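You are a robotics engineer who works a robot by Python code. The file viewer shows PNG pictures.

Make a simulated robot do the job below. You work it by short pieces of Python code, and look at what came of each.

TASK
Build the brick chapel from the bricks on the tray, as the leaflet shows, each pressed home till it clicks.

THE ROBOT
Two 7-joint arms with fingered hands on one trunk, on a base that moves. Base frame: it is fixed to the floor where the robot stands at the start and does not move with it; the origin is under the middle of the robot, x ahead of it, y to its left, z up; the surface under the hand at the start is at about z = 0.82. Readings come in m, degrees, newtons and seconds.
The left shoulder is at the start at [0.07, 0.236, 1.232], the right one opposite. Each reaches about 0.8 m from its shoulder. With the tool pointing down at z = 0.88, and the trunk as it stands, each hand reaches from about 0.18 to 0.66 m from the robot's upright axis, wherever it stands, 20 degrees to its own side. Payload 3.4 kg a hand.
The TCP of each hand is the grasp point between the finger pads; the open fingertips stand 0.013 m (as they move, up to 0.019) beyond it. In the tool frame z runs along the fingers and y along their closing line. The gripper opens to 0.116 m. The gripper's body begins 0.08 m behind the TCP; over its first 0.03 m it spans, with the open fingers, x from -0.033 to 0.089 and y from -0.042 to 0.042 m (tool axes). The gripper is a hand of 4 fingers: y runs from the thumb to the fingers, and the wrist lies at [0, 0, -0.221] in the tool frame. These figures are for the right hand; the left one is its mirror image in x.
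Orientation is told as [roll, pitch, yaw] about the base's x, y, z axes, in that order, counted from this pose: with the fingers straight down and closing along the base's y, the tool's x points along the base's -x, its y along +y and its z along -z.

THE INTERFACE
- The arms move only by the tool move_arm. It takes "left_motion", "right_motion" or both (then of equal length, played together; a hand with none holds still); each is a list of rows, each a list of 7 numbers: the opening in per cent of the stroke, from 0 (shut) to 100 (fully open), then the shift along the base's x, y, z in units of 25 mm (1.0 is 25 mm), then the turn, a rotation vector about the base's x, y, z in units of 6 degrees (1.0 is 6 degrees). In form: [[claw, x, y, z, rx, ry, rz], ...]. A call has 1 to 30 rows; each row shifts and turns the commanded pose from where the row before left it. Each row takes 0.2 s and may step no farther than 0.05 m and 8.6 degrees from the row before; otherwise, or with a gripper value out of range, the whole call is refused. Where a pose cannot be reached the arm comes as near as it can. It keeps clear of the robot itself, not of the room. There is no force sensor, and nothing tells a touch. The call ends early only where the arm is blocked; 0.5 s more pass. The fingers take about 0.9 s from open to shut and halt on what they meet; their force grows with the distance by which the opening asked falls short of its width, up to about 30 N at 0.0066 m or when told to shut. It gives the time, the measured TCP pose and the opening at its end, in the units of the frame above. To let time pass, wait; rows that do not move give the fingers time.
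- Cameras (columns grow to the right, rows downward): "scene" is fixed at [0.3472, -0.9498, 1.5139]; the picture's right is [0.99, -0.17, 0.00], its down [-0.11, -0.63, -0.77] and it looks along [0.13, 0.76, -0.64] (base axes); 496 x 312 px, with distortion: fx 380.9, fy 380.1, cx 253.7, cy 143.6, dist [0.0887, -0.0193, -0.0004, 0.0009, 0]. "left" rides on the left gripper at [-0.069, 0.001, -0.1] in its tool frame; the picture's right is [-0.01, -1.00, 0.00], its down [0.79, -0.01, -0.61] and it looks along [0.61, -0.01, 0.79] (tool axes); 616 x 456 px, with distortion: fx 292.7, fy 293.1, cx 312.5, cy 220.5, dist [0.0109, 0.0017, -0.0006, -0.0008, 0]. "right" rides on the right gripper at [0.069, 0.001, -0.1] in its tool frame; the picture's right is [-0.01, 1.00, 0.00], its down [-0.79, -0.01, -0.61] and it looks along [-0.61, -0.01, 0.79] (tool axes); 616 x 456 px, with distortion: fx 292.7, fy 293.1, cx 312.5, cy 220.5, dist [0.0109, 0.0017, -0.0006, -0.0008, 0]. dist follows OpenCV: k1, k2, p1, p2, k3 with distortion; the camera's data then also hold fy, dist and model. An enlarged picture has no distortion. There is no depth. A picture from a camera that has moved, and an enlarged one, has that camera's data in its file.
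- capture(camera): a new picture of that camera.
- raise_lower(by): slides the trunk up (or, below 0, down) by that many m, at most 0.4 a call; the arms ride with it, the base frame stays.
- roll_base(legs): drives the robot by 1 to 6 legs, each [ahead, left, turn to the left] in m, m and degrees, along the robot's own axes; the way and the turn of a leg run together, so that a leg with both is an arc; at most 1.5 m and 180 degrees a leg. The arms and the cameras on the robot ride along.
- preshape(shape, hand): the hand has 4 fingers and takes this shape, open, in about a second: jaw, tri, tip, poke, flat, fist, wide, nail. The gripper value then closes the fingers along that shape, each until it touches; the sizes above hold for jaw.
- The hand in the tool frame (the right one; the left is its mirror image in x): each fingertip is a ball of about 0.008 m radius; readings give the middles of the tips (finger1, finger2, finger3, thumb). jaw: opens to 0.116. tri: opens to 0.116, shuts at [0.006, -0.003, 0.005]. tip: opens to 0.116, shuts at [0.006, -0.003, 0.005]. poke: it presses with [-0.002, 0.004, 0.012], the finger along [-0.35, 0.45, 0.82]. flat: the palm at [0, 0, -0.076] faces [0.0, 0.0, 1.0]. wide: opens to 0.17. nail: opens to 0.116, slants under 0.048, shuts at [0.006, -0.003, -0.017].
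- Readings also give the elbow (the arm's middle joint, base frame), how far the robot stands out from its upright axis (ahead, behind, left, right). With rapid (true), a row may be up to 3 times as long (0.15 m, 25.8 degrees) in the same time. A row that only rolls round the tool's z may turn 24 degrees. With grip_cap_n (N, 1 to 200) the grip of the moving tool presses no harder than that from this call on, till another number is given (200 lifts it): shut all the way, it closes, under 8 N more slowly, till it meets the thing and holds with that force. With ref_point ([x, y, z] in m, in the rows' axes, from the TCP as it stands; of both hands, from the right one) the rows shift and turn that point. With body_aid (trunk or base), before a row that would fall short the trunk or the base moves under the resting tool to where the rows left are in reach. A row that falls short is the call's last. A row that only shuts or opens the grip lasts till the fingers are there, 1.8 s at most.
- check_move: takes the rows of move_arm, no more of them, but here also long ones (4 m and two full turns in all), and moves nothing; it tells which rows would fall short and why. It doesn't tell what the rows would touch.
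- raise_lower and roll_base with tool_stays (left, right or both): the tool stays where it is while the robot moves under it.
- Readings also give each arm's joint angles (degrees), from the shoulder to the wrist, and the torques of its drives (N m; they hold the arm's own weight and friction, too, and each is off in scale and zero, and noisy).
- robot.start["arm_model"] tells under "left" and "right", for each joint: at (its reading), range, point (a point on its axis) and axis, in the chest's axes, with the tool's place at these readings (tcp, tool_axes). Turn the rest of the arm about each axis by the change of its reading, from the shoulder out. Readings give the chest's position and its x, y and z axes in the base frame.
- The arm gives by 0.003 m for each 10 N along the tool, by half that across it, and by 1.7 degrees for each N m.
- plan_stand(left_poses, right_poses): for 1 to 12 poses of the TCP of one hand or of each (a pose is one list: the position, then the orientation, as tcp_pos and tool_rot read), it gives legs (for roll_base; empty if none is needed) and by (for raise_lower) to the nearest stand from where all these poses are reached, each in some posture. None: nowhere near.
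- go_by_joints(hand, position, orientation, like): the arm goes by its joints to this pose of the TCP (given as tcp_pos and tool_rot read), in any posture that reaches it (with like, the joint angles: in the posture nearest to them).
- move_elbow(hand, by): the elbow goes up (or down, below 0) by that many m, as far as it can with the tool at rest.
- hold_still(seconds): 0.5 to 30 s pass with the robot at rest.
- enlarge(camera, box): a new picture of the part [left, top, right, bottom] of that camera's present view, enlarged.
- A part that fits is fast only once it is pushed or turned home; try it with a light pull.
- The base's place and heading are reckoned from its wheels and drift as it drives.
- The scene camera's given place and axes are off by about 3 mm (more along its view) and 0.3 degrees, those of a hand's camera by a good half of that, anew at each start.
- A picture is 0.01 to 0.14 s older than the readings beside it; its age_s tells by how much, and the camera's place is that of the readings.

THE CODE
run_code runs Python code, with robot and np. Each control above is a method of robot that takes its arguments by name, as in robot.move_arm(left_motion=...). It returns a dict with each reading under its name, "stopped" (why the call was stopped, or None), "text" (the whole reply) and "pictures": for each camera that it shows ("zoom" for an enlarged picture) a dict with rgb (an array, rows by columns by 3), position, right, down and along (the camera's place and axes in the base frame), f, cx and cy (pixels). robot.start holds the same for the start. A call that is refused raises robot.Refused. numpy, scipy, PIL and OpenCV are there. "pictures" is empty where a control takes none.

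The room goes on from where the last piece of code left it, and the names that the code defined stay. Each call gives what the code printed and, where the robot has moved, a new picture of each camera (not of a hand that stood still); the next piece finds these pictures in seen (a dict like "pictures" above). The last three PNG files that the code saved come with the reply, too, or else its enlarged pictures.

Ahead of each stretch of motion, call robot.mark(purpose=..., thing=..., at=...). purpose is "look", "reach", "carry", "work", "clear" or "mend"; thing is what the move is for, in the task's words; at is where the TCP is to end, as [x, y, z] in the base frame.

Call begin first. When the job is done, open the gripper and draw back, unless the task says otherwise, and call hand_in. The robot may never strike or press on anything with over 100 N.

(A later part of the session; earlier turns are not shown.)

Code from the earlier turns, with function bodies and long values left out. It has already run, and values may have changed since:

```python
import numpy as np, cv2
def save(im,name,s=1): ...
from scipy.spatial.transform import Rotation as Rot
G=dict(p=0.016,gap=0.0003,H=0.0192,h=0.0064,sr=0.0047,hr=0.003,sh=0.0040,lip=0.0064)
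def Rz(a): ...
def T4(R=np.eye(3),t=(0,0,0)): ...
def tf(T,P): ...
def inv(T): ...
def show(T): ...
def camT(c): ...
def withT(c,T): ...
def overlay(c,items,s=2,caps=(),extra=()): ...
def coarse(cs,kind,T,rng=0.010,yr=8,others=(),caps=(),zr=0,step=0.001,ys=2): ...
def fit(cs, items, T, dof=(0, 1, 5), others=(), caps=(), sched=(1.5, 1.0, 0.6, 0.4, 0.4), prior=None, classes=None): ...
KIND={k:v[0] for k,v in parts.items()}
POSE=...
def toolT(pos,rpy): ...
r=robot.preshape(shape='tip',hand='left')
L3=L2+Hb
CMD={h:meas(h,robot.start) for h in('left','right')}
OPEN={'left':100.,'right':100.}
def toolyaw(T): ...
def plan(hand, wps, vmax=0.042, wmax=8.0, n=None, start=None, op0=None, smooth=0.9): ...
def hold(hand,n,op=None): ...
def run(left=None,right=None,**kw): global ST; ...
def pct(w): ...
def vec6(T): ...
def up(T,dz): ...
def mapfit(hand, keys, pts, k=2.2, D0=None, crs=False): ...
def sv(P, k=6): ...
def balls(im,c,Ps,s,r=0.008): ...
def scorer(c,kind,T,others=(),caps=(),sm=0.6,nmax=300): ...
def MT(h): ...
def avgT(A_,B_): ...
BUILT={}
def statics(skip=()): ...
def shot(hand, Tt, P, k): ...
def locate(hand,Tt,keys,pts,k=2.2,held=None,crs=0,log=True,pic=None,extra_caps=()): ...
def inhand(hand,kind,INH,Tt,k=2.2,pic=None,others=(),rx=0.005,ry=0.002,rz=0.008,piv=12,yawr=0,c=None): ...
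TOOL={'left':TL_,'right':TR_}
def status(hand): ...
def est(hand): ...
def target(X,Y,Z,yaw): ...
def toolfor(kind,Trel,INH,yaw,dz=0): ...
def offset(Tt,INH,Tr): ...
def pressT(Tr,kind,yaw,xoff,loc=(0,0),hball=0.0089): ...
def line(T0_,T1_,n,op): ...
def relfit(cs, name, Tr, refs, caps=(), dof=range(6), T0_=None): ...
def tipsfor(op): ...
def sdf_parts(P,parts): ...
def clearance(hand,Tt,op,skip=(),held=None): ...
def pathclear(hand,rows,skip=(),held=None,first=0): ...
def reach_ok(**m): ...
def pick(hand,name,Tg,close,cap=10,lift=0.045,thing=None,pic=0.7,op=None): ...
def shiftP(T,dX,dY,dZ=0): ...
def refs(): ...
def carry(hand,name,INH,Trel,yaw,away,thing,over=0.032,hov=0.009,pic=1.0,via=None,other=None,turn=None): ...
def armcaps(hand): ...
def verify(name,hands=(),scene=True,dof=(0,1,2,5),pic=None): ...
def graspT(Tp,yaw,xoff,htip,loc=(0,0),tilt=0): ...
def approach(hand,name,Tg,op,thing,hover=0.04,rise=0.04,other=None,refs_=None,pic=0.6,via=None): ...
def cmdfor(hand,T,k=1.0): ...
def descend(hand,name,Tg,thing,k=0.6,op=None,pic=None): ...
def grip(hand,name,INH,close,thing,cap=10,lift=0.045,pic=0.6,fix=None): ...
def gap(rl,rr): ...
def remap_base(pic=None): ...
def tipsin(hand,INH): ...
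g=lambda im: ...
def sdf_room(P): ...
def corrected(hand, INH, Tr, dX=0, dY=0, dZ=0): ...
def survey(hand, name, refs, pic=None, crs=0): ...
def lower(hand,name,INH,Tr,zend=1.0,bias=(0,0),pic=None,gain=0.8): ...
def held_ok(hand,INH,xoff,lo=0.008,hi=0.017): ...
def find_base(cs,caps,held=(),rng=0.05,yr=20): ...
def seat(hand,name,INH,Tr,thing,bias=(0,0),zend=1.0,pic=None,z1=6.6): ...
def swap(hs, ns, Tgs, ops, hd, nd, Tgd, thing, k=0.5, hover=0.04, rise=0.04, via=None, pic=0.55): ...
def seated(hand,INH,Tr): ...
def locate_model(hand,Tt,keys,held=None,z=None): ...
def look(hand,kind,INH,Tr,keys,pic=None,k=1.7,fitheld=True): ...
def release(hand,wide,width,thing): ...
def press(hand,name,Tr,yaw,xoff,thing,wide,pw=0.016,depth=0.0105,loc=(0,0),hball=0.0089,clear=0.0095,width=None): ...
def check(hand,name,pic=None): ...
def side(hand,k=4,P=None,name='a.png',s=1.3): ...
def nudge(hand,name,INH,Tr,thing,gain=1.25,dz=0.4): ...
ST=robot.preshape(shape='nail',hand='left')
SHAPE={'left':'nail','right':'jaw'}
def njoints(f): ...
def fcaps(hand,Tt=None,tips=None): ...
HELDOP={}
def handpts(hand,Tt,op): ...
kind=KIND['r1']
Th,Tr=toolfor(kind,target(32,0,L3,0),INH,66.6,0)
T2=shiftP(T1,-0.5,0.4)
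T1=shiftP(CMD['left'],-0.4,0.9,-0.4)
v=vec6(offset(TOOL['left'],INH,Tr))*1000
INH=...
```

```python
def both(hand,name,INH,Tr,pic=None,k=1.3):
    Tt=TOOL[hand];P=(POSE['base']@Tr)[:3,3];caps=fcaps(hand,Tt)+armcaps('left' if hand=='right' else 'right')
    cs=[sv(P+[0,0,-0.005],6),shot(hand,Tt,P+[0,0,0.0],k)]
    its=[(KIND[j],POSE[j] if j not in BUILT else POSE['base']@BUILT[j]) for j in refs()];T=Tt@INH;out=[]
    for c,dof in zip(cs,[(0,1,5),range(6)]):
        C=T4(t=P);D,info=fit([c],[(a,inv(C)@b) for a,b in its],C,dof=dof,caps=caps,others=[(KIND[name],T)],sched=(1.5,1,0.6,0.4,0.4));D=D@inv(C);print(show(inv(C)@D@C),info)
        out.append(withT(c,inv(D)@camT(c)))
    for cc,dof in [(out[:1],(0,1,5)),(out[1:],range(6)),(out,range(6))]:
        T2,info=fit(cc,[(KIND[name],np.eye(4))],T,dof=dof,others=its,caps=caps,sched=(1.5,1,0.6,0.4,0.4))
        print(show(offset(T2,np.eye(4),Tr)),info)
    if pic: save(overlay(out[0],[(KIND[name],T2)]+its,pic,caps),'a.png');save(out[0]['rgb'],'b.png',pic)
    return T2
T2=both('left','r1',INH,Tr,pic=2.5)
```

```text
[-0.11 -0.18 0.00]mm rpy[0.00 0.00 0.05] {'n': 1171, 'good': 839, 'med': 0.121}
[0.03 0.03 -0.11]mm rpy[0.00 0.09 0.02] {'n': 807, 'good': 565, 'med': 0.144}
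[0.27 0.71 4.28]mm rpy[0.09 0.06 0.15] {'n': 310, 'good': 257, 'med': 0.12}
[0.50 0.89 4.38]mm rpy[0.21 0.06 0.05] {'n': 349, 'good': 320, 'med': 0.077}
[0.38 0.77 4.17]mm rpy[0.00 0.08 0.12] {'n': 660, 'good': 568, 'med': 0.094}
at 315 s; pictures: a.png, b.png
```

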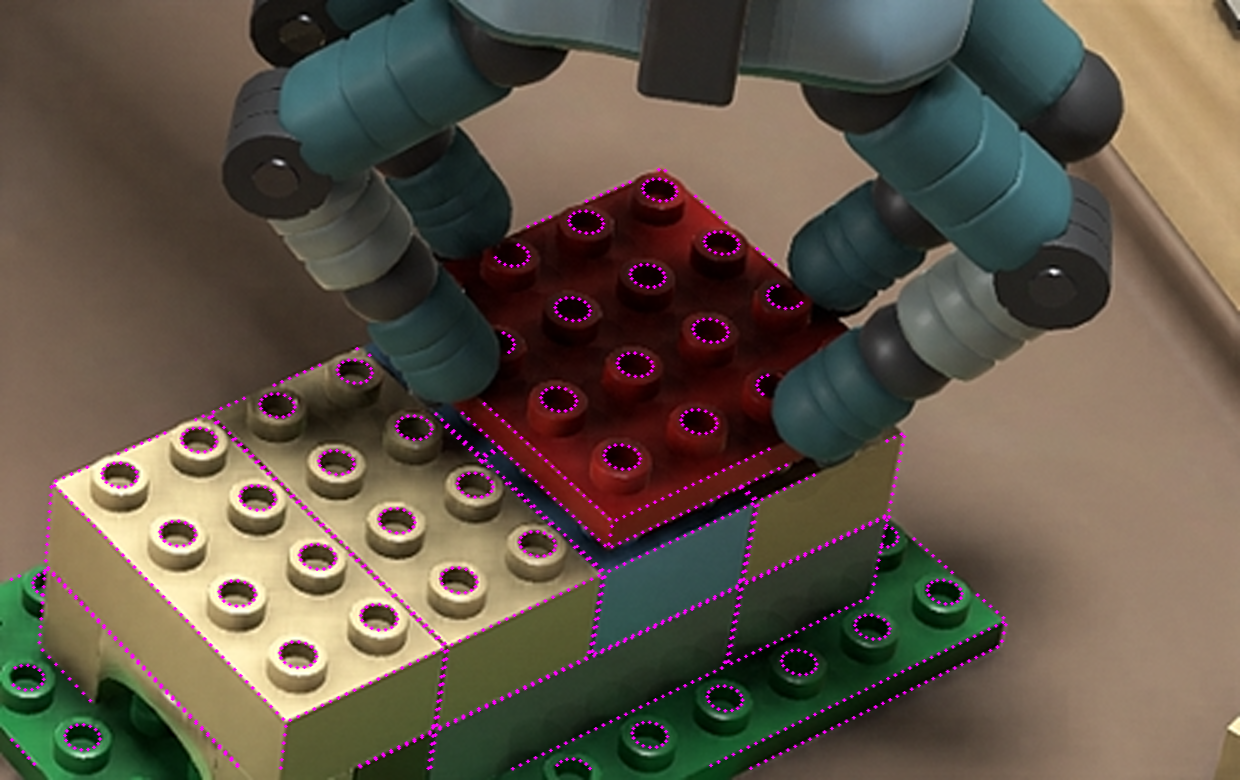

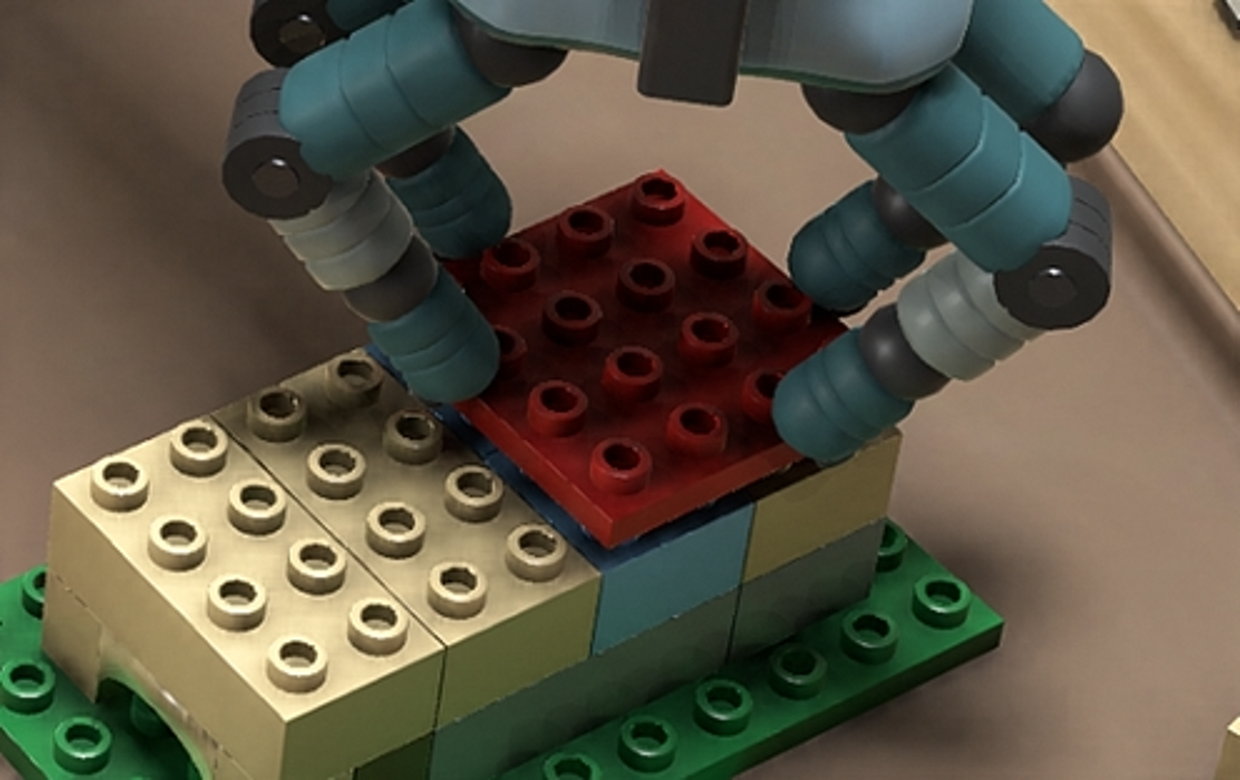

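```python
op=OPEN['left'];T0=CMD['left'];T1=up(T0,0.0033);T2=shiftP(T1,-0.7,-0.85);T3=up(T2,-0.0036)
run(left=np.vstack([line(T0,T1,1,op),line(T1,T2,1,op),line(T2,T3,3,op)]))
INH,Tt=look('left',kind,INH,Tr,refs(),k=1.4)
T2=both('left','r1',INH,Tr,pic=1.6)
```

```text
left t 316.1 read-cmd [-0.7  2.2  3.7] [0.2 0.1 0.3] open 0.0522 q [68, 6, -97, 73, -108, 75, 48]
in tool [-0.49 -0.01 2.10]mm rpy[-179.01 0.33 -134.66] {'n': 316, 'good': 312, 'med': 0.051}
{'n': 1154, 'good': 902, 'med': 0.09} true-cmd [0.8 1.1 3.1] [ 0.2  0.1 -0.4] OFFSET [0.03 0.10 3.76]mm rpy[0.40 -0.07 -0.05]
[-0.42 0.08 0.00]mm rpy[0.00 0.00 0.64] {'n': 1165, 'good': 851, 'med': 0.125}
[0.01 0.05 0.02]mm rpy[-0.07 0.00 -0.00] {'n': 799, 'good': 573, 'med': 0.145}
[-0.16 -0.06 3.76]mm rpy[0.40 -0.07 -0.01] {'n': 300, 'good': 265, 'med': 0.114}
[0.03 0.16 3.83]mm rpy[0.62 0.00 -0.11] {'n': 343, 'good': 295, 'med': 0.087}
[-0.07 0.02 3.63]mm rpy[0.31 -0.02 -0.01] {'n': 644, 'good': 560, 'med': 0.101}
at 316 s; pictures: scene, a.png, b.png
```

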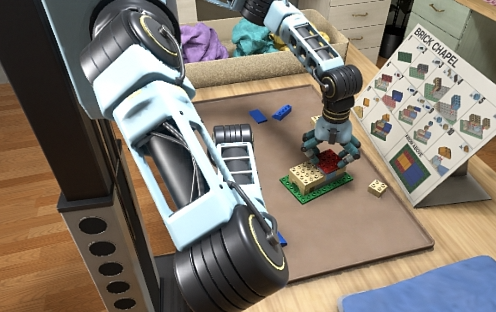

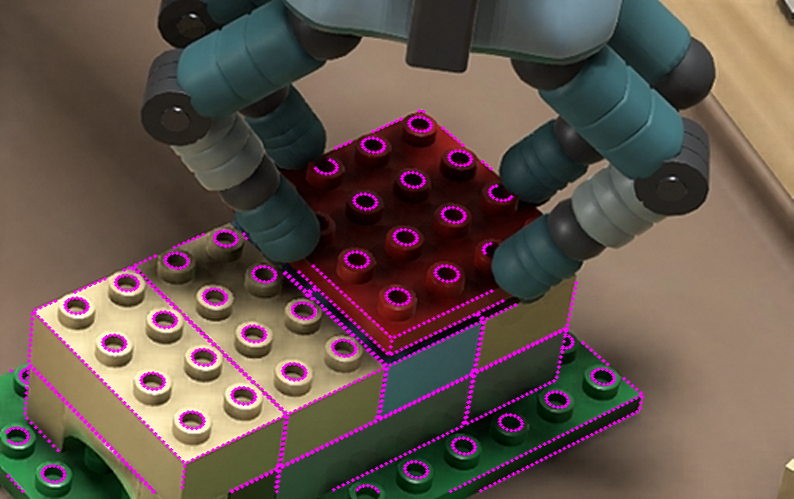

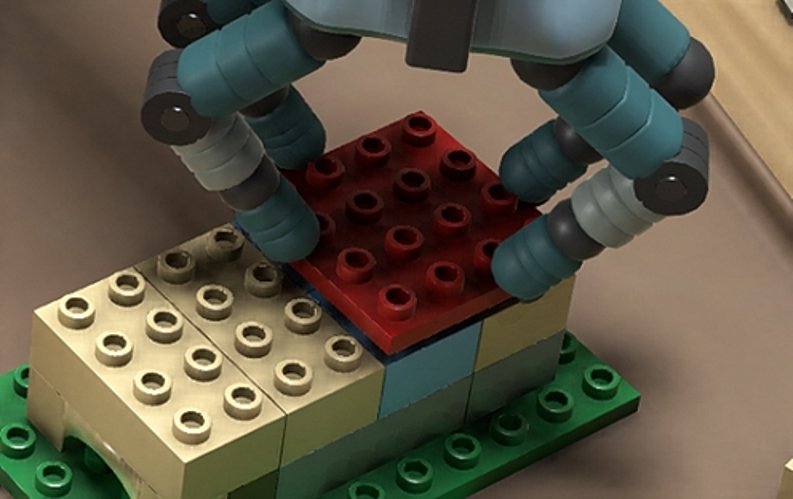

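```python
robot.mark(purpose='work',thing='red 4x4 plate',at=((POSE['base']@Tr)@inv(INH))[:3,3].tolist())
T0=CMD['left'];run(left=line(T0,up(T0,-0.008),4,OPEN['left']));print(ST['left_fingertips'])
remap_base()
INH,Tt=look('left',kind,INH,Tr,refs(),k=1.4)
T2=both('left','r1',INH,Tr,pic=1.6)
```

```text
left t 317.4 read-cmd [0.4 1.2 9.9] [ 0.  -0.1  0.4] open 0.0519 q [68, 5, -97, 72, -108, 74, 47]
[[-0.0187, 0.0309, -0.0096], [0.0193, 0.029, -0.0111], [0.0187, -0.0302, -0.011], [-0.019, -0.0303, -0.0099]]
plate moved [-0.24 -0.01 0.00]mm rpy[0.00 0.00 0.61] {'n': 1936, 'good': 1272, 'med': 0.124}
in tool [-0.51 0.12 1.94]mm rpy[-179.06 0.47 -134.69] {'n': 313, 'good': 309, 'med': 0.043}
{'n': 1152, 'good': 915, 'med': 0.09} true-cmd [ 0.5  1.3 10.4] [ 0.  -0.1  0.2] OFFSET [0.04 0.10 3.30]mm rpy[0.16 -0.27 -0.03]
[-0.11 -0.16 0.00]mm rpy[0.00 0.00 0.04] {'n': 1153, 'good': 847, 'med': 0.118}
[0.01 0.05 0.09]mm rpy[0.04 0.02 0.01] {'n': 798, 'good': 570, 'med': 0.137}
[-0.19 -0.08 3.30]mm rpy[0.16 -0.27 -0.00] {'n': 302, 'good': 261, 'med': 0.12}
[0.01 0.14 3.28]mm rpy[0.26 -0.19 -0.10] {'n': 343, 'good': 289, 'med': 0.1}
[-0.06 0.04 3.13]mm rpy[0.08 -0.26 -0.02] {'n': 645, 'good': 551, 'med': 0.107}
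at 317 s; pictures: scene, a.png, b.png
```

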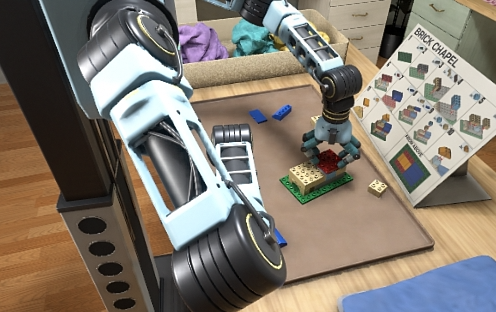

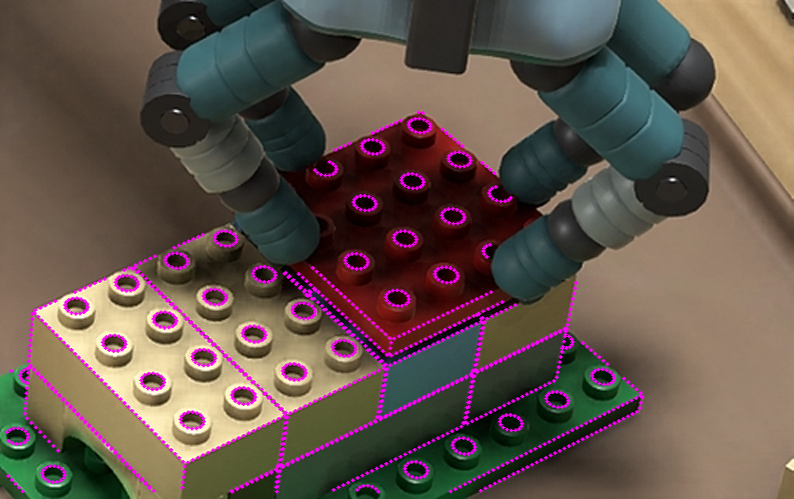

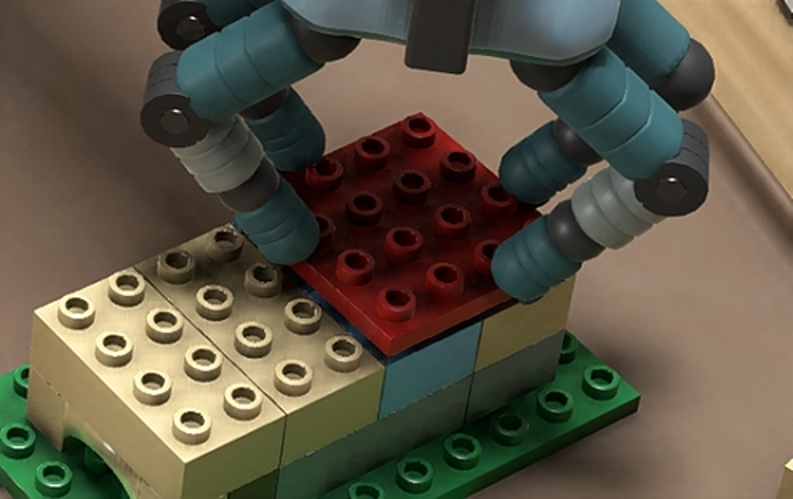

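```python
T0=CMD['left'];run(left=line(T0,up(T0,-0.0045),3,OPEN['left']));print(ST['left_fingertips'])
INH,Tt=look('left',kind,INH,Tr,refs(),k=1.4)
T2=both('left','r1',INH,Tr,pic=1.6)
```

```text
left t 318.3 read-cmd [ 0.4  1.1 13.9] [-0.3 -0.2  0.3] open 0.0516 q [68, 5, -97, 72, -108, 74, 47]
[[-0.0191, 0.0304, -0.0103], [0.0193, 0.029, -0.0111], [0.0187, -0.0302, -0.011], [-0.019, -0.0303, -0.0099]]
in tool [-0.51 0.11 1.71]mm rpy[-179.04 0.70 -134.67] {'n': 312, 'good': 304, 'med': 0.046}
{'n': 1147, 'good': 904, 'med': 0.092} true-cmd [ 0.5  1.2 14.5] [-0.1 -0.2  0.2] OFFSET [0.02 0.09 3.10]mm rpy[0.02 -0.55 -0.04]
[-0.09 -0.20 0.00]mm rpy[0.00 0.00 0.04] {'n': 1152, 'good': 863, 'med': 0.117}
[0.02 0.06 0.00]mm rpy[0.08 0.06 0.04] {'n': 797, 'good': 571, 'med': 0.141}
[-0.24 -0.10 3.10]mm rpy[0.02 -0.55 0.02] {'n': 301, 'good': 263, 'med': 0.114}
[0.06 0.21 3.26]mm rpy[0.11 -0.56 -0.13] {'n': 342, 'good': 291, 'med': 0.095}
[-0.10 0.01 2.94]mm rpy[-0.12 -0.59 -0.03] {'n': 643, 'good': 555, 'med': 0.101}
at 318 s; pictures: scene, a.png, b.png
```

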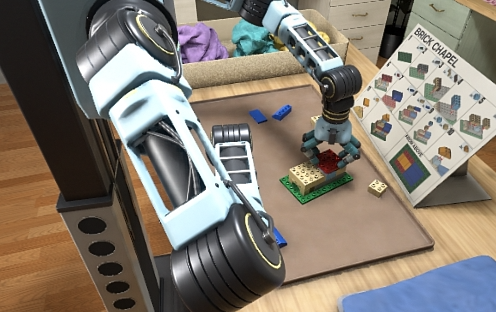

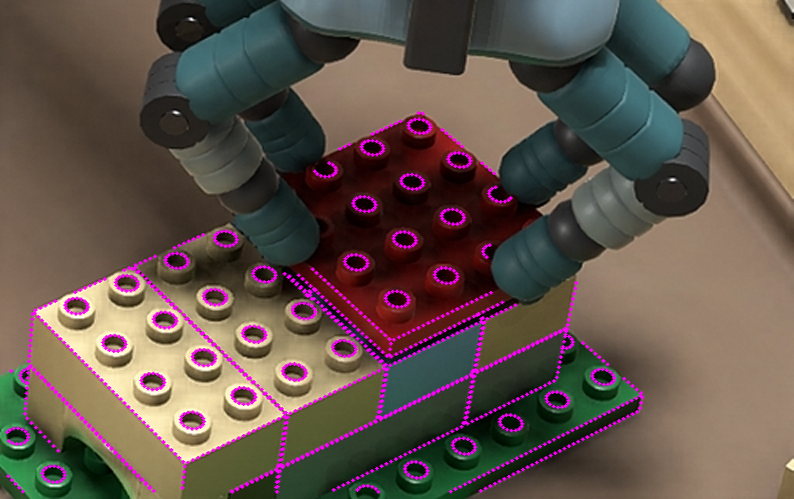

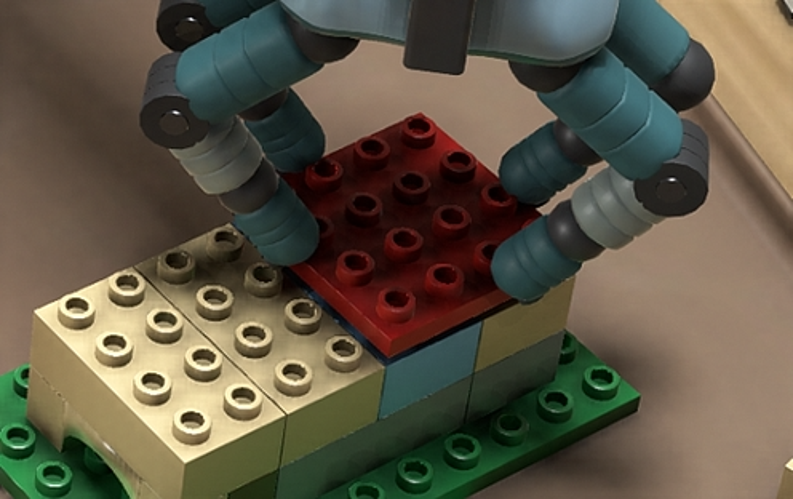

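```python
T0=CMD['left'];run(left=line(T0,up(T0,-0.004),3,OPEN['left']));print(ST['left_fingertips'],ST['left_joint torques'])
INH,Tt=look('left',kind,INH,Tr,refs(),k=1.4)
T2=both('left','r1',INH,Tr,pic=1.6)
```

```text
left t 319.2 read-cmd [ 1.   1.2 15.1] [-0.1 -0.4  0.2] open 0.051 q [68, 5, -97, 71, -108, 74, 47]
[[-0.0187, 0.0315, -0.0108], [0.0193, 0.0295, -0.0108], [0.0187, -0.0302, -0.011], [-0.0196, -0.0285, -0.0119]] [-4.03, 0.68, -5.55, 0.05, 0.42, -0.86, -0.32]
in tool [-0.58 0.42 1.31]mm rpy[-178.83 1.11 -134.65] {'n': 316, 'good': 307, 'med': 0.045}
{'n': 1126, 'good': 873, 'med': 0.093} true-cmd [ 0.9  1.1 15.9] [-0.1 -0.3  0.2] OFFSET [0.10 0.10 0.84]mm rpy[0.19 -1.04 -0.10]
[-0.06 -0.25 0.00]mm rpy[0.00 0.00 0.02] {'n': 1126, 'good': 841, 'med': 0.107}
[0.02 0.04 -0.04]mm rpy[0.02 0.12 -0.01] {'n': 791, 'good': 561, 'med': 0.147}
[-0.21 -0.05 0.83]mm rpy[0.19 -1.04 0.11] {'n': 303, 'good': 249, 'med': 0.1}
[0.08 0.22 1.02]mm rpy[0.23 -1.08 -0.16] {'n': 343, 'good': 308, 'med': 0.089}
[-0.08 0.02 0.71]mm rpy[-0.02 -1.17 0.03] {'n': 647, 'good': 565, 'med': 0.101}
at 319 s; pictures: scene, a.png, b.png
```

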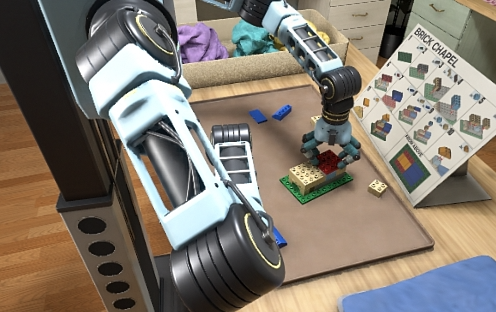

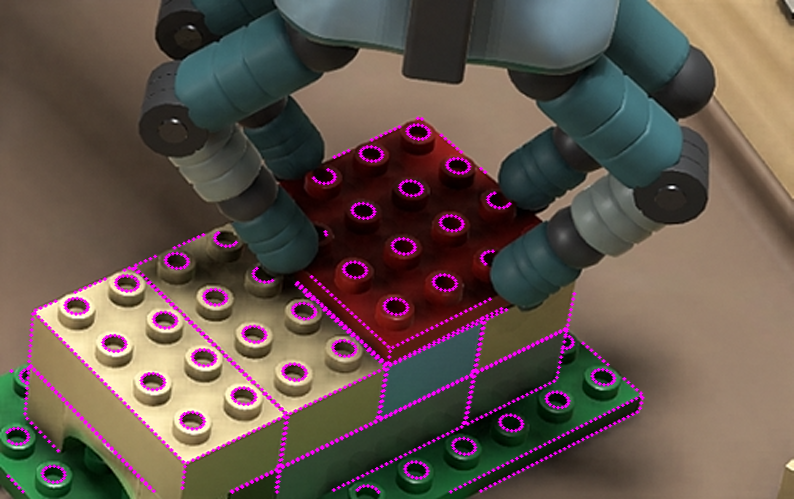

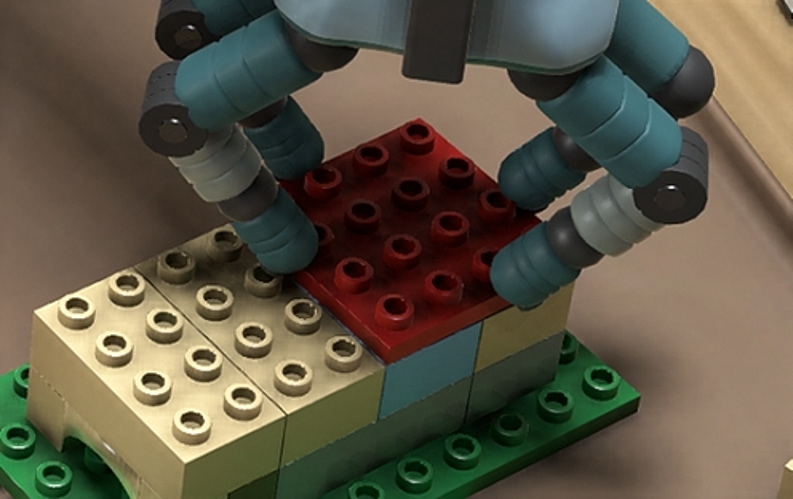

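```python
T0=CMD['left'];T1=up(T0,-0.0028);T1[:3,:3]=Rot.from_rotvec(np.radians(1.0)*POSE['base'][:3,1]).as_matrix()@T1[:3,:3]
run(left=line(T0,T1,2,OPEN['left']));print(ST['left_fingertips'],ST['left_joint torques'])
INH,Tt=look('left',kind,INH,Tr,refs(),k=1.4)
T2=both('left','r1',INH,Tr,pic=1.6)
```

```text
left t 319.8 read-cmd [ 0.9  1.2 17.5] [-0.4 -0.8  0.2] open 0.0509 q [68, 5, -97, 71, -108, 74, 46]
[[-0.0187, 0.0315, -0.0108], [0.0193, 0.0295, -0.0108], [0.0187, -0.0302, -0.011], [-0.0196, -0.0285, -0.0119]] [-8.85, 1.08, -7.55, -0.53, 0.65, -0.6, -0.37]
in tool [-0.57 0.36 1.24]mm rpy[-178.65 1.35 -134.66] {'n': 311, 'good': 300, 'med': 0.046}
{'n': 1121, 'good': 888, 'med': 0.094} true-cmd [ 0.8  1.1 18.3] [-0.2 -0.7  0.2] OFFSET [0.08 0.08 0.59]mm rpy[0.11 -0.67 -0.09]
[-0.06 -0.29 0.00]mm rpy[0.00 0.00 0.01] {'n': 1126, 'good': 821, 'med': 0.11}
[-0.01 0.08 0.08]mm rpy[0.06 0.06 0.01] {'n': 787, 'good': 560, 'med': 0.135}
[-0.20 -0.01 0.58]mm rpy[0.11 -0.67 0.09] {'n': 303, 'good': 259, 'med': 0.082}
[0.04 0.11 0.57]mm rpy[0.17 -0.59 -0.16] {'n': 340, 'good': 313, 'med': 0.085}
[-0.04 0.04 0.44]mm rpy[-0.02 -0.74 -0.03] {'n': 644, 'good': 570, 'med': 0.094}
at 320 s; pictures: scene, a.png, b.png
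```

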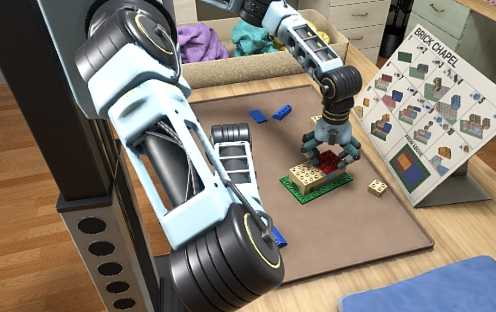

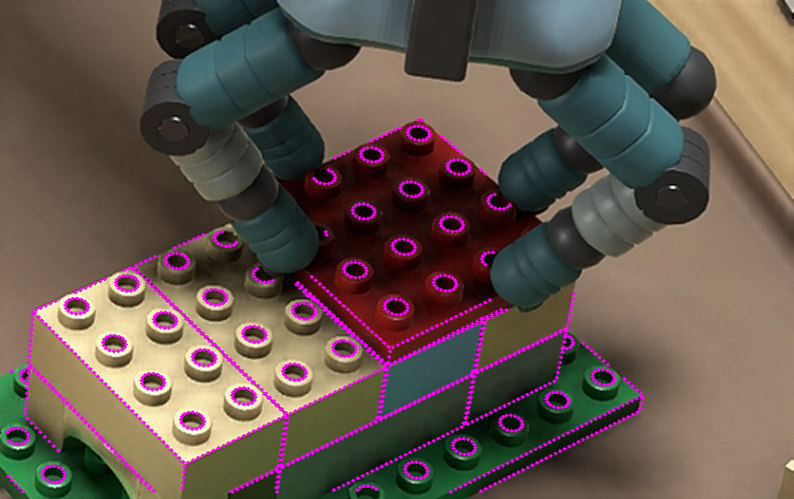

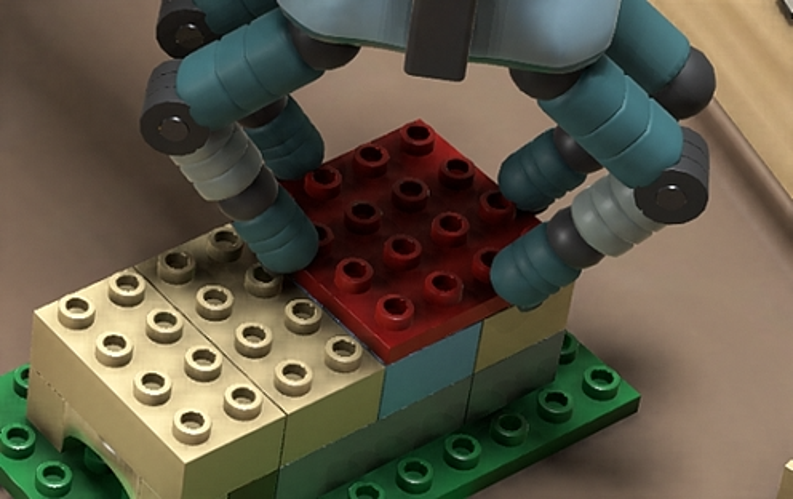

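```python
T0=CMD['left'];T1=up(T0,-0.0003);T1[:3,:3]=Rot.from_rotvec(np.radians(1.3)*POSE['base'][:3,1]).as_matrix()@T1[:3,:3]
run(left=line(T0,T1,2,OPEN['left']));print(ST['left_fingertips'],ST['left_joint torques'])
INH,Tt=look('left',kind,INH,Tr,refs(),k=1.4)
T2=both('left','r1',INH,Tr,pic=1.6)
```

```text
left t 320.4 read-cmd [ 1.2  1.4 17.5] [-0.1 -0.9  0.2] open 0.0506 q [67, 5, -96, 70, -107, 74, 45]
[[-0.0187, 0.0315, -0.0108], [0.0193, 0.0295, -0.0108], [0.0195, -0.0299, -0.0122], [-0.0196, -0.0285, -0.0119]] [-8.2, 0.71, -7.03, -0.1, 0.71, -0.5, -0.3]
in tool [-0.56 0.37 1.10]mm rpy[-178.60 1.58 -134.68] {'n': 315, 'good': 313, 'med': 0.046}
{'n': 1108, 'good': 900, 'med': 0.083} true-cmd [ 0.8  1.1 17.9] [-0.2 -0.9  0.2] OFFSET [0.03 0.06 0.01]mm rpy[0.10 0.26 -0.08]
[-0.06 -0.31 0.00]mm rpy[0.00 0.00 0.01] {'n': 1126, 'good': 818, 'med': 0.113}
[0.00 0.04 -0.02]mm rpy[0.07 0.13 -0.01] {'n': 776, 'good': 564, 'med': 0.135}
[-0.18 0.02 0.01]mm rpy[0.10 0.26 0.07] {'n': 301, 'good': 259, 'med': 0.086}
[-0.04 0.11 0.04]mm rpy[0.10 0.30 -0.17] {'n': 342, 'good': 323, 'med': 0.071}
[-0.07 0.04 -0.06]mm rpy[0.00 0.16 -0.08] {'n': 645, 'good': 585, 'med': 0.081}
at 320 s; pictures: scene, a.png, b.png
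```

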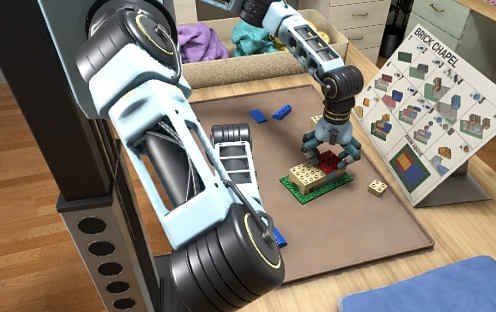

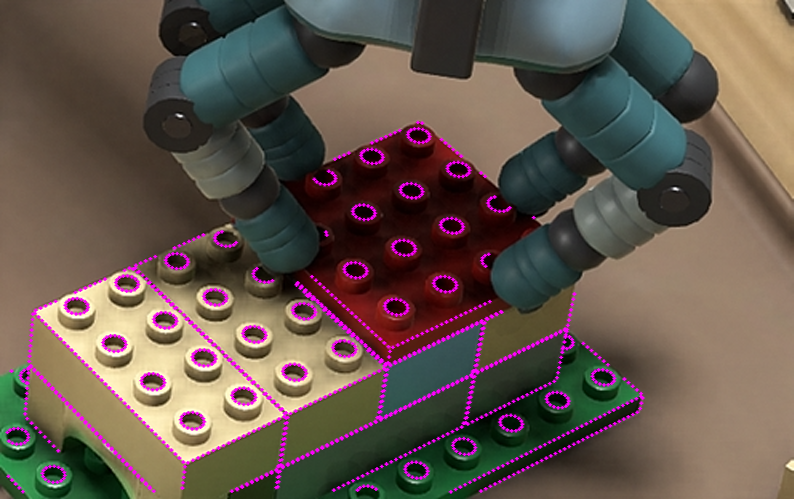

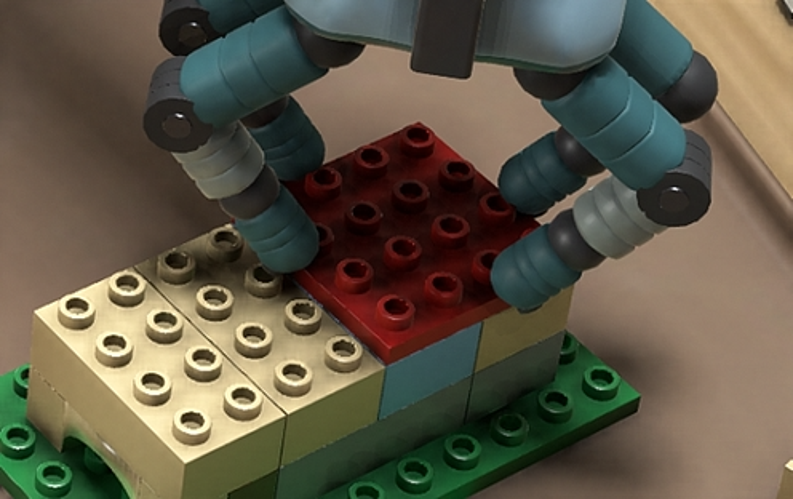

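```python
BUILT['r1']=Tr;print(G)
print(robot.start['arm_model']['right'][-1] if isinstance(robot.start['arm_model']['right'],list) else [ (k,v) for k,v in robot.start['arm_model']['right'].items()][0])
SHAPE['right']='nail';HELDOP['right']=0
for yaw in(-17.1,72.9):
    Tg=toolT(tf(POSE['r2'],[0,0,0.0068]),[0,0,yaw]);print(yaw,clearance('right',Tg,pct(0.065),['r2']),clearance('right',up(Tg,-0.0045),pct(0.058),['r2']),clearance('right',up(Tg,-0.0085),pct(0.051),['r2']))
    print(reach_ok(right=plan('right',[(up(Tg,0.03),None,1),(Tg,None,0.5)])))
SHAPE['right']='jaw'
c=sv(POSE['s1'][:3,3],6);T,i=fit([c],[(KIND['s1'],np.eye(4))],coarse([c],KIND['s1'],POSE['s1'],0.01,16,[],[]),dof=(0,1,5));print(show(T),i,show(POSE['s1']))
save(overlay(c,[(KIND['s1'],T)],1.5),'a.png')
```

```text
{'p': 0.016, 'gap': 0.0005, 'H': np.float64(0.018775430480812545), 'h': np.float64(0.005902281408095367), 'sr': 0.0047, 'hr': np.float64(0.0028600071377278195), 'sh': np.float64(0.004198479329830942), 'lip': np.float64(0.006761286514620658)}
('at', [64.04, 81.67, -35.52, 126.21, -75.22, 115.11, 136.07])
-17.1 ((np.float64(5.7), 'o2'), np.float64(-0.0)) ((np.float64(7.0), 'o2'), np.float64(0.8)) ((np.float64(7.4), 'o2'), np.float64(1.4))
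True
72.9 ((np.float64(-1.1), 's2'), np.float64(-3.9)) ((np.float64(0.9), 's2'), np.float64(0.2)) ((np.float64(1.8), 's2'), np.float64(1.4))
True
[593.94 -5.19 825.38]mm rpy[0.00 0.00 -135.80] {'n': 294, 'good': 263, 'med': 0.048} [593.87 -5.19 825.38]mm rpy[0.00 0.00 -135.69]
at 320 s; pictures: scene, a.png
```

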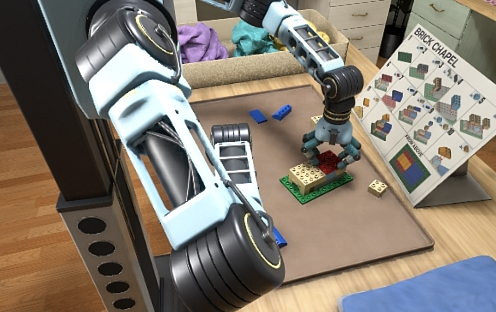

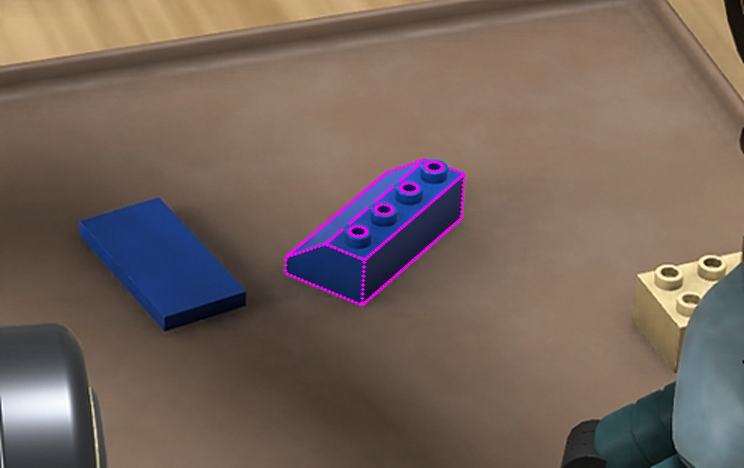

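```python
T0=CMD['left'];Tl=toolT(T0[:3,3]+[0,0,0.0175],[0,0,toolyaw(T0)])
robot.mark(purpose='clear',thing='red 4x4 plate',at=up(Tl,0.01)[:3,3].tolist())
run(left=np.vstack([line(T0,Tl,2,OPEN['left']),line(Tl,up(Tl,0.002),1,pct(0.053)),hold('left',1,pct(0.056))]));print(ST['left_fingertips'])
HELDOP['left']=0
Tgs1=graspT(POSE['s1'],134.3,0.019,0.0105,(0,0.005))
Tg2=toolT(tf(POSE['r2'],[0,0,0.0068]),[0,0,-17.1])
rl=plan('left',[(up(CMD['left'],0.010),None,0.25),(up(CMD['left'],0.04),pct(0.06),0.6),(up(Tgs1,0.065),100,1),(up(Tgs1,0.04),None,0.6)])
rr=plan('right',[(up(Tg2,0.036),100,0.6)])
print(len(rl),len(rr),pathclear('left',rl,first=3),pathclear('right',rr),reach_ok(left=rl,right=rr),gap(rl,rr))
SHAPE['left']='jaw';print(clearance('left',Tgs1,pct(0.074),['s1']));SHAPE['left']='nail'
T2=both('left','r1',inv(TOOL['left'])@POSE['base']@Tr,Tr,pic=1.2)
```

```text
left t 321.7 read-cmd [-1.7  1.8  1.9] [-0.3 -0.1  0.1] open 0.0559 q [68, 6, -97, 73, -108, 75, 48]
[[-0.0194, 0.0351, -0.0089], [0.0188, 0.0338, -0.0078], [0.0192, -0.0349, -0.0091], [-0.0193, -0.0353, -0.009]]
14 12 (20.5, 'r1', 4) (6.5, 'o2', 7) True 0.202
((np.float64(-3.1), 'bt'), np.float64(2.5))
[-0.67 -0.26 0.00]mm rpy[0.00 0.00 -0.27] {'n': 1451, 'good': 1121, 'med': 0.113}
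[0.16 -0.80 -3.34]mm rpy[-1.73 1.31 -0.36] {'n': 906, 'good': 683, 'med': 0.124}
[-0.05 0.02 0.00]mm rpy[-0.00 0.00 -0.13] {'n': 351, 'good': 301, 'med': 0.088}
[-0.06 0.04 -0.03]mm rpy[0.24 0.38 -0.16] {'n': 389, 'good': 352, 'med': 0.077}
[-0.06 0.04 -0.03]mm rpy[0.10 0.23 -0.07] {'n': 746, 'good': 663, 'med': 0.086}
at 322 s; pictures: scene, left, a.png, b.png
```

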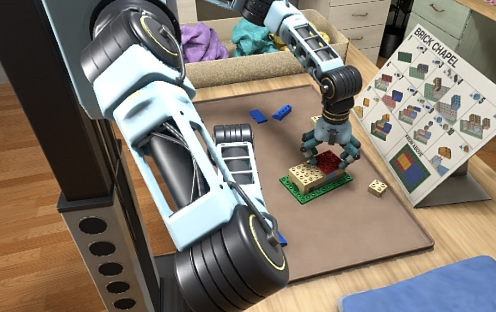

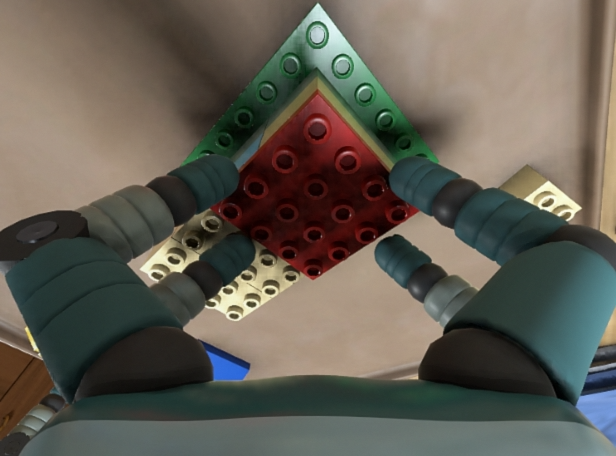

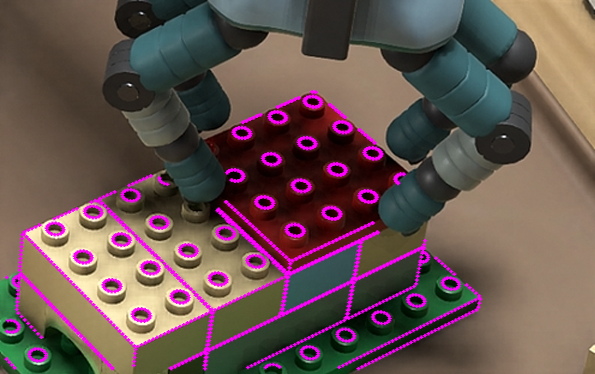

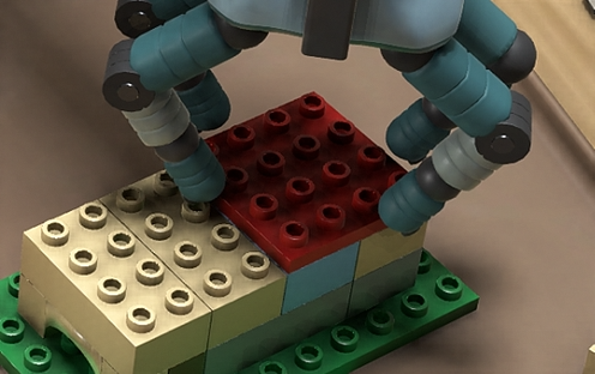

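```python
Tgs1=graspT(POSE['s1'],134.3,0.019,0.0105,(0,0.005),tilt=12)
SHAPE['left']='jaw';print(clearance('left',Tgs1,pct(0.074),['s1']));SHAPE['left']='nail'
rl=plan('left',[(up(CMD['left'],0.010),None,0.25),(up(CMD['left'],0.04),pct(0.06),0.6),(up(Tgs1,0.065),100,1),(up(Tgs1,0.04),None,0.6)])
print(len(rl),pathclear('left',rl,first=3));assert reach_ok(left=rl,right=rr)
robot.mark(purpose='reach',thing='second red 4x4 plate, blue slope',at=Tg2[:3,3].tolist())
run(left=rl,right=rr)
ST=robot.preshape(shape='nail',hand='right');SHAPE['right']='nail';OPEN['right']=100.;print(ST['right_fingertips'],ST['right_opening'])
remap_base()
survey('right','r2',[],pic=1.3)
```

```text
((np.float64(4.7), 'bt'), np.float64(2.5))
14 (19.8, 'r1', 4)
left t 325.8 read-cmd [1.  2.2 2. ] [0.1 0.1 0.2] open 0.1151 q [68, 55, -97, 105, -108, 82, 99]
right t 325.8 read-cmd [-0.7 -1.8 -1.3] [0.2 0.1 0.3] open 0.1158 q [-9, 55, -49, 142, -156, 90, 173]
[[0.0189, 0.0656, 0.0051], [-0.0192, 0.0662, 0.0051], [-0.0193, -0.0667, 0.0051], [0.0195, -0.0659, 0.0044]] 0.1158
plate moved [-0.66 0.26 0.00]mm rpy[0.00 0.00 -0.29] {'n': 2108, 'good': 1574, 'med': 0.123}
r2 seen off by [-0.9  0.1 -0.6] 0.0 {'n': 480, 'good': 444, 'med': 0.057} true-cmd [ 0.1 -1.9 -0.7]
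at 327 s; pictures: scene, right, left, a.png
```

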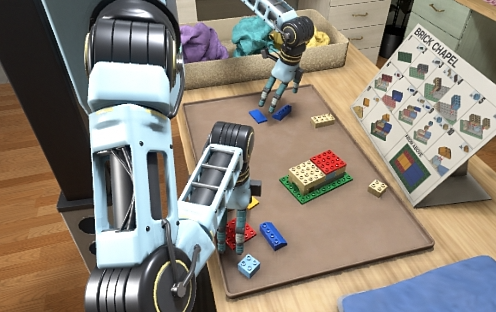

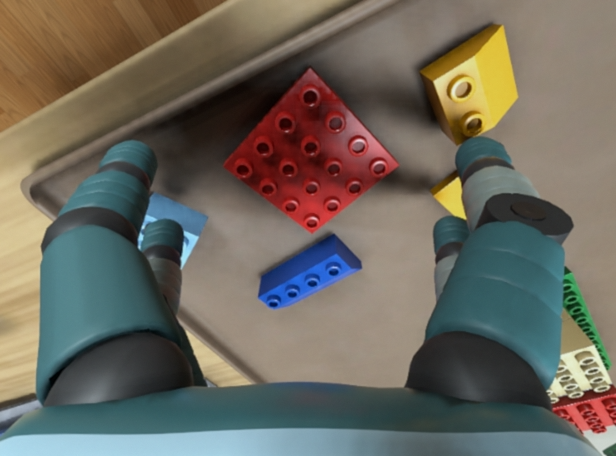

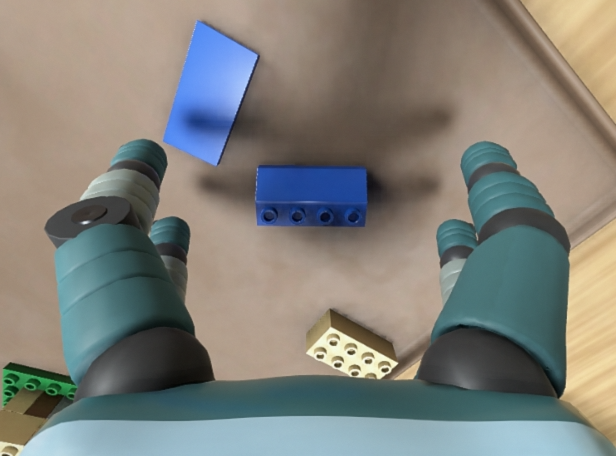

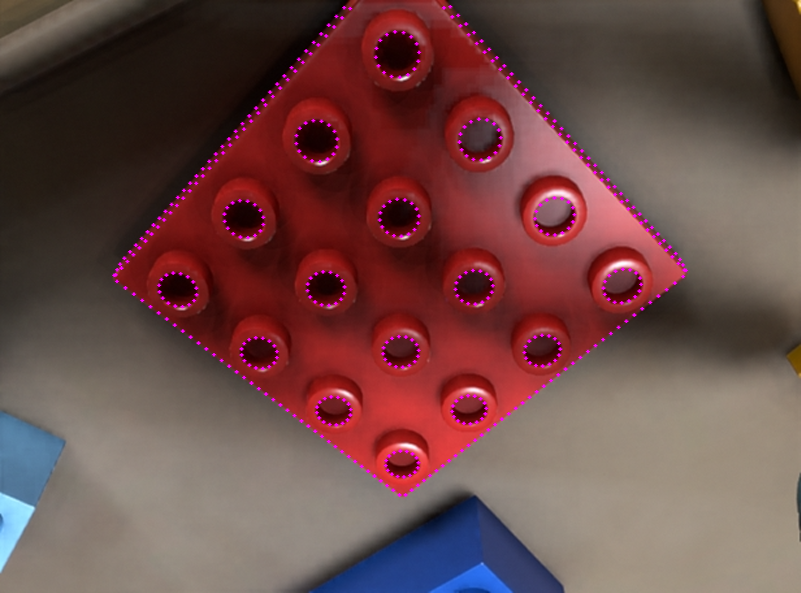

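```python
am=robot.start['arm_model']['right'];print(am['range'],ST['right_elbow'])
Tc=cmdfor('right',Tg2,0.8)
rr=plan('right',[(up(Tc,0.028),pct(0.068),0.5),(up(Tc,0.012),pct(0.065),0.3),(Tc,None,0.25)])
print(len(rr),pathclear('right',rr,['r2']),pathclear('right',rr),reach_ok(right=rr));print(np.round(rr[:,:4],2))
# reach of the later carry
Tt_=toolT(tf(POSE['base'],[-0.032,0,L3+0.003]),[0,0,-23.7])
print(reach_ok(right=plan('right',[(up(Tc,0.0),None,1),(up(Tc,0.04),None,1),(up(Tt_,0.025),None,1),(Tt_,None,1)])))
```

```text
[[-66.0, 170.0], [-23.0, 147.0], [-147.0, 147.0], [2.0, 144.0], [-164.0, 164.0], [-115.0, 115.0], [-172.0, 172.0]] [0.2593, -0.7081, 1.1102]
6 (0.5, 'room', 5) (0.5, 'room', 5) True
[[ 9.330e+01 -0.000e+00  1.000e-02 -5.000e-02]
 [ 7.421e+01 -0.000e+00  3.000e-02 -1.500e-01]
 [ 5.963e+01 -0.000e+00  2.000e-02 -3.200e-01]
 [ 5.641e+01 -0.000e+00  0.000e+00 -4.400e-01]
 [ 5.603e+01  0.000e+00  0.000e+00 -3.500e-01]
 [ 5.603e+01  0.000e+00 -0.000e+00 -1.100e-01]]
True
at 327 s; pictures: scene
```

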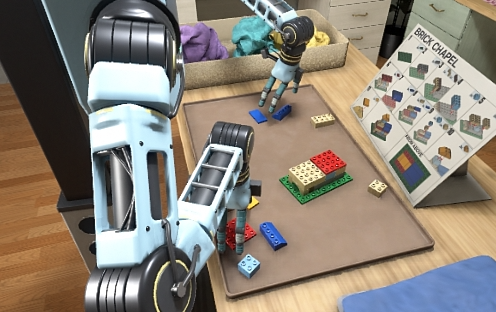

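```python
robot.mark(purpose='reach',thing='second red 4x4 plate',at=Tg2[:3,3].tolist())
run(right=rr);print(ST['right_fingertips'])
INH2,info=inhand('right',KIND['r2'],inv(Tg2)@POSE['r2'],Tg2,pic=1.2);tipsin('right',INH2)
```

```text
right t 328.5 read-cmd [-1.2 -0.3  2.6] [ 0.3 -0.2  0.3] open 0.0678 q [-10, 53, -51, 136, -159, 86, 172]
[[0.0183, 0.0321, 0.0018], [-0.019, 0.0345, 0.0021], [-0.0192, -0.0352, 0.0027], [0.0193, -0.0344, 0.0011]]
in tool [-0.69 -0.52 10.81]mm rpy[179.80 -0.26 135.35] {'n': 338, 'good': 327, 'med': 0.045}
tips in brick frame [[9.4, 36.5, 9.2], [37.6, 12.0, 8.9], [-11.2, -37.7, 7.9], [-38.1, -10.1, 9.5]]
at 329 s; pictures: scene, right, a.png
```

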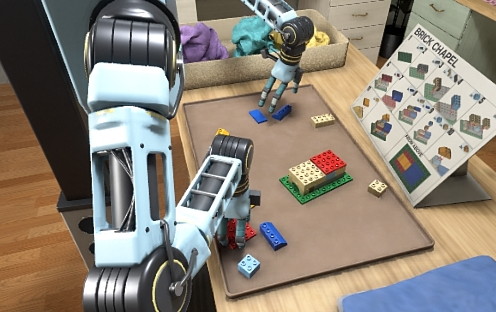

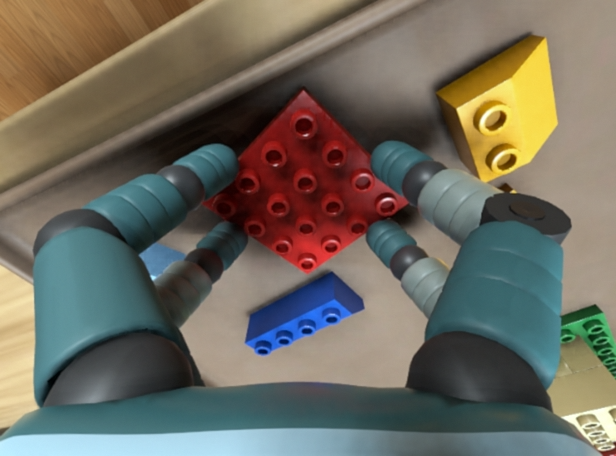

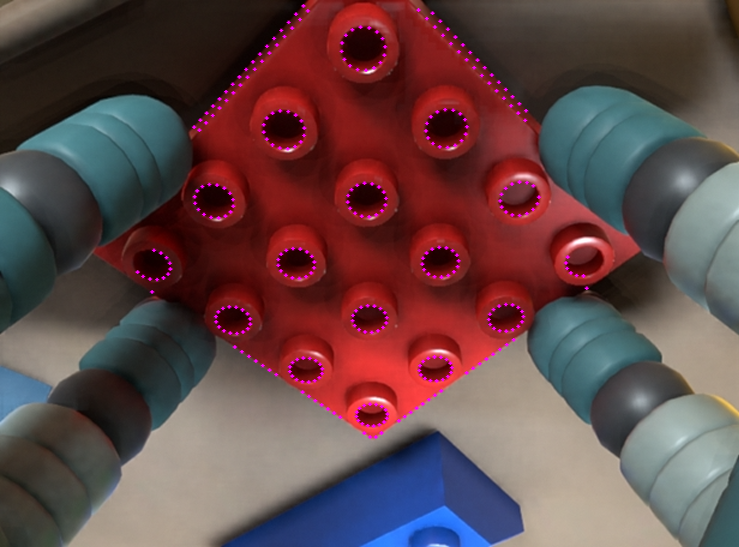

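```python
r=robot.capture(camera='right');print(r['time'],r.get('right_fingertips'),r.get('right_opening'),r.get('right_joint torques'))
c=sv(POSE['r2'][:3,3]+[0,0,0.02],6);save(c['rgb'],'a.png',2.2)
```

```text
Traceback (most recent call last):
  File "code130", line 1, in <module>
    r=robot.capture(camera='right');print(r['time'],r.get('right_fingertips'),r.get('right_opening'),r.get('right_joint torques'))
                                          ~^^^^^^^^
KeyError: 'time'
at 329 s; pictures: none, as the robot has not moved
```

```python
print(r['text'][:600])
c=sv(POSE['r2'][:3,3]+[0,0,0.02],6);save(c['rgb'],'a.png',2.2)
c=shot('right',POSE['r2']@inv(INH2),POSE['r2'][:3,3]+[0,0,0.01],1.5);save(c['rgb'],'b.png',1.8)
```

```text
taken
at 329 s; pictures: a.png, b.png
```

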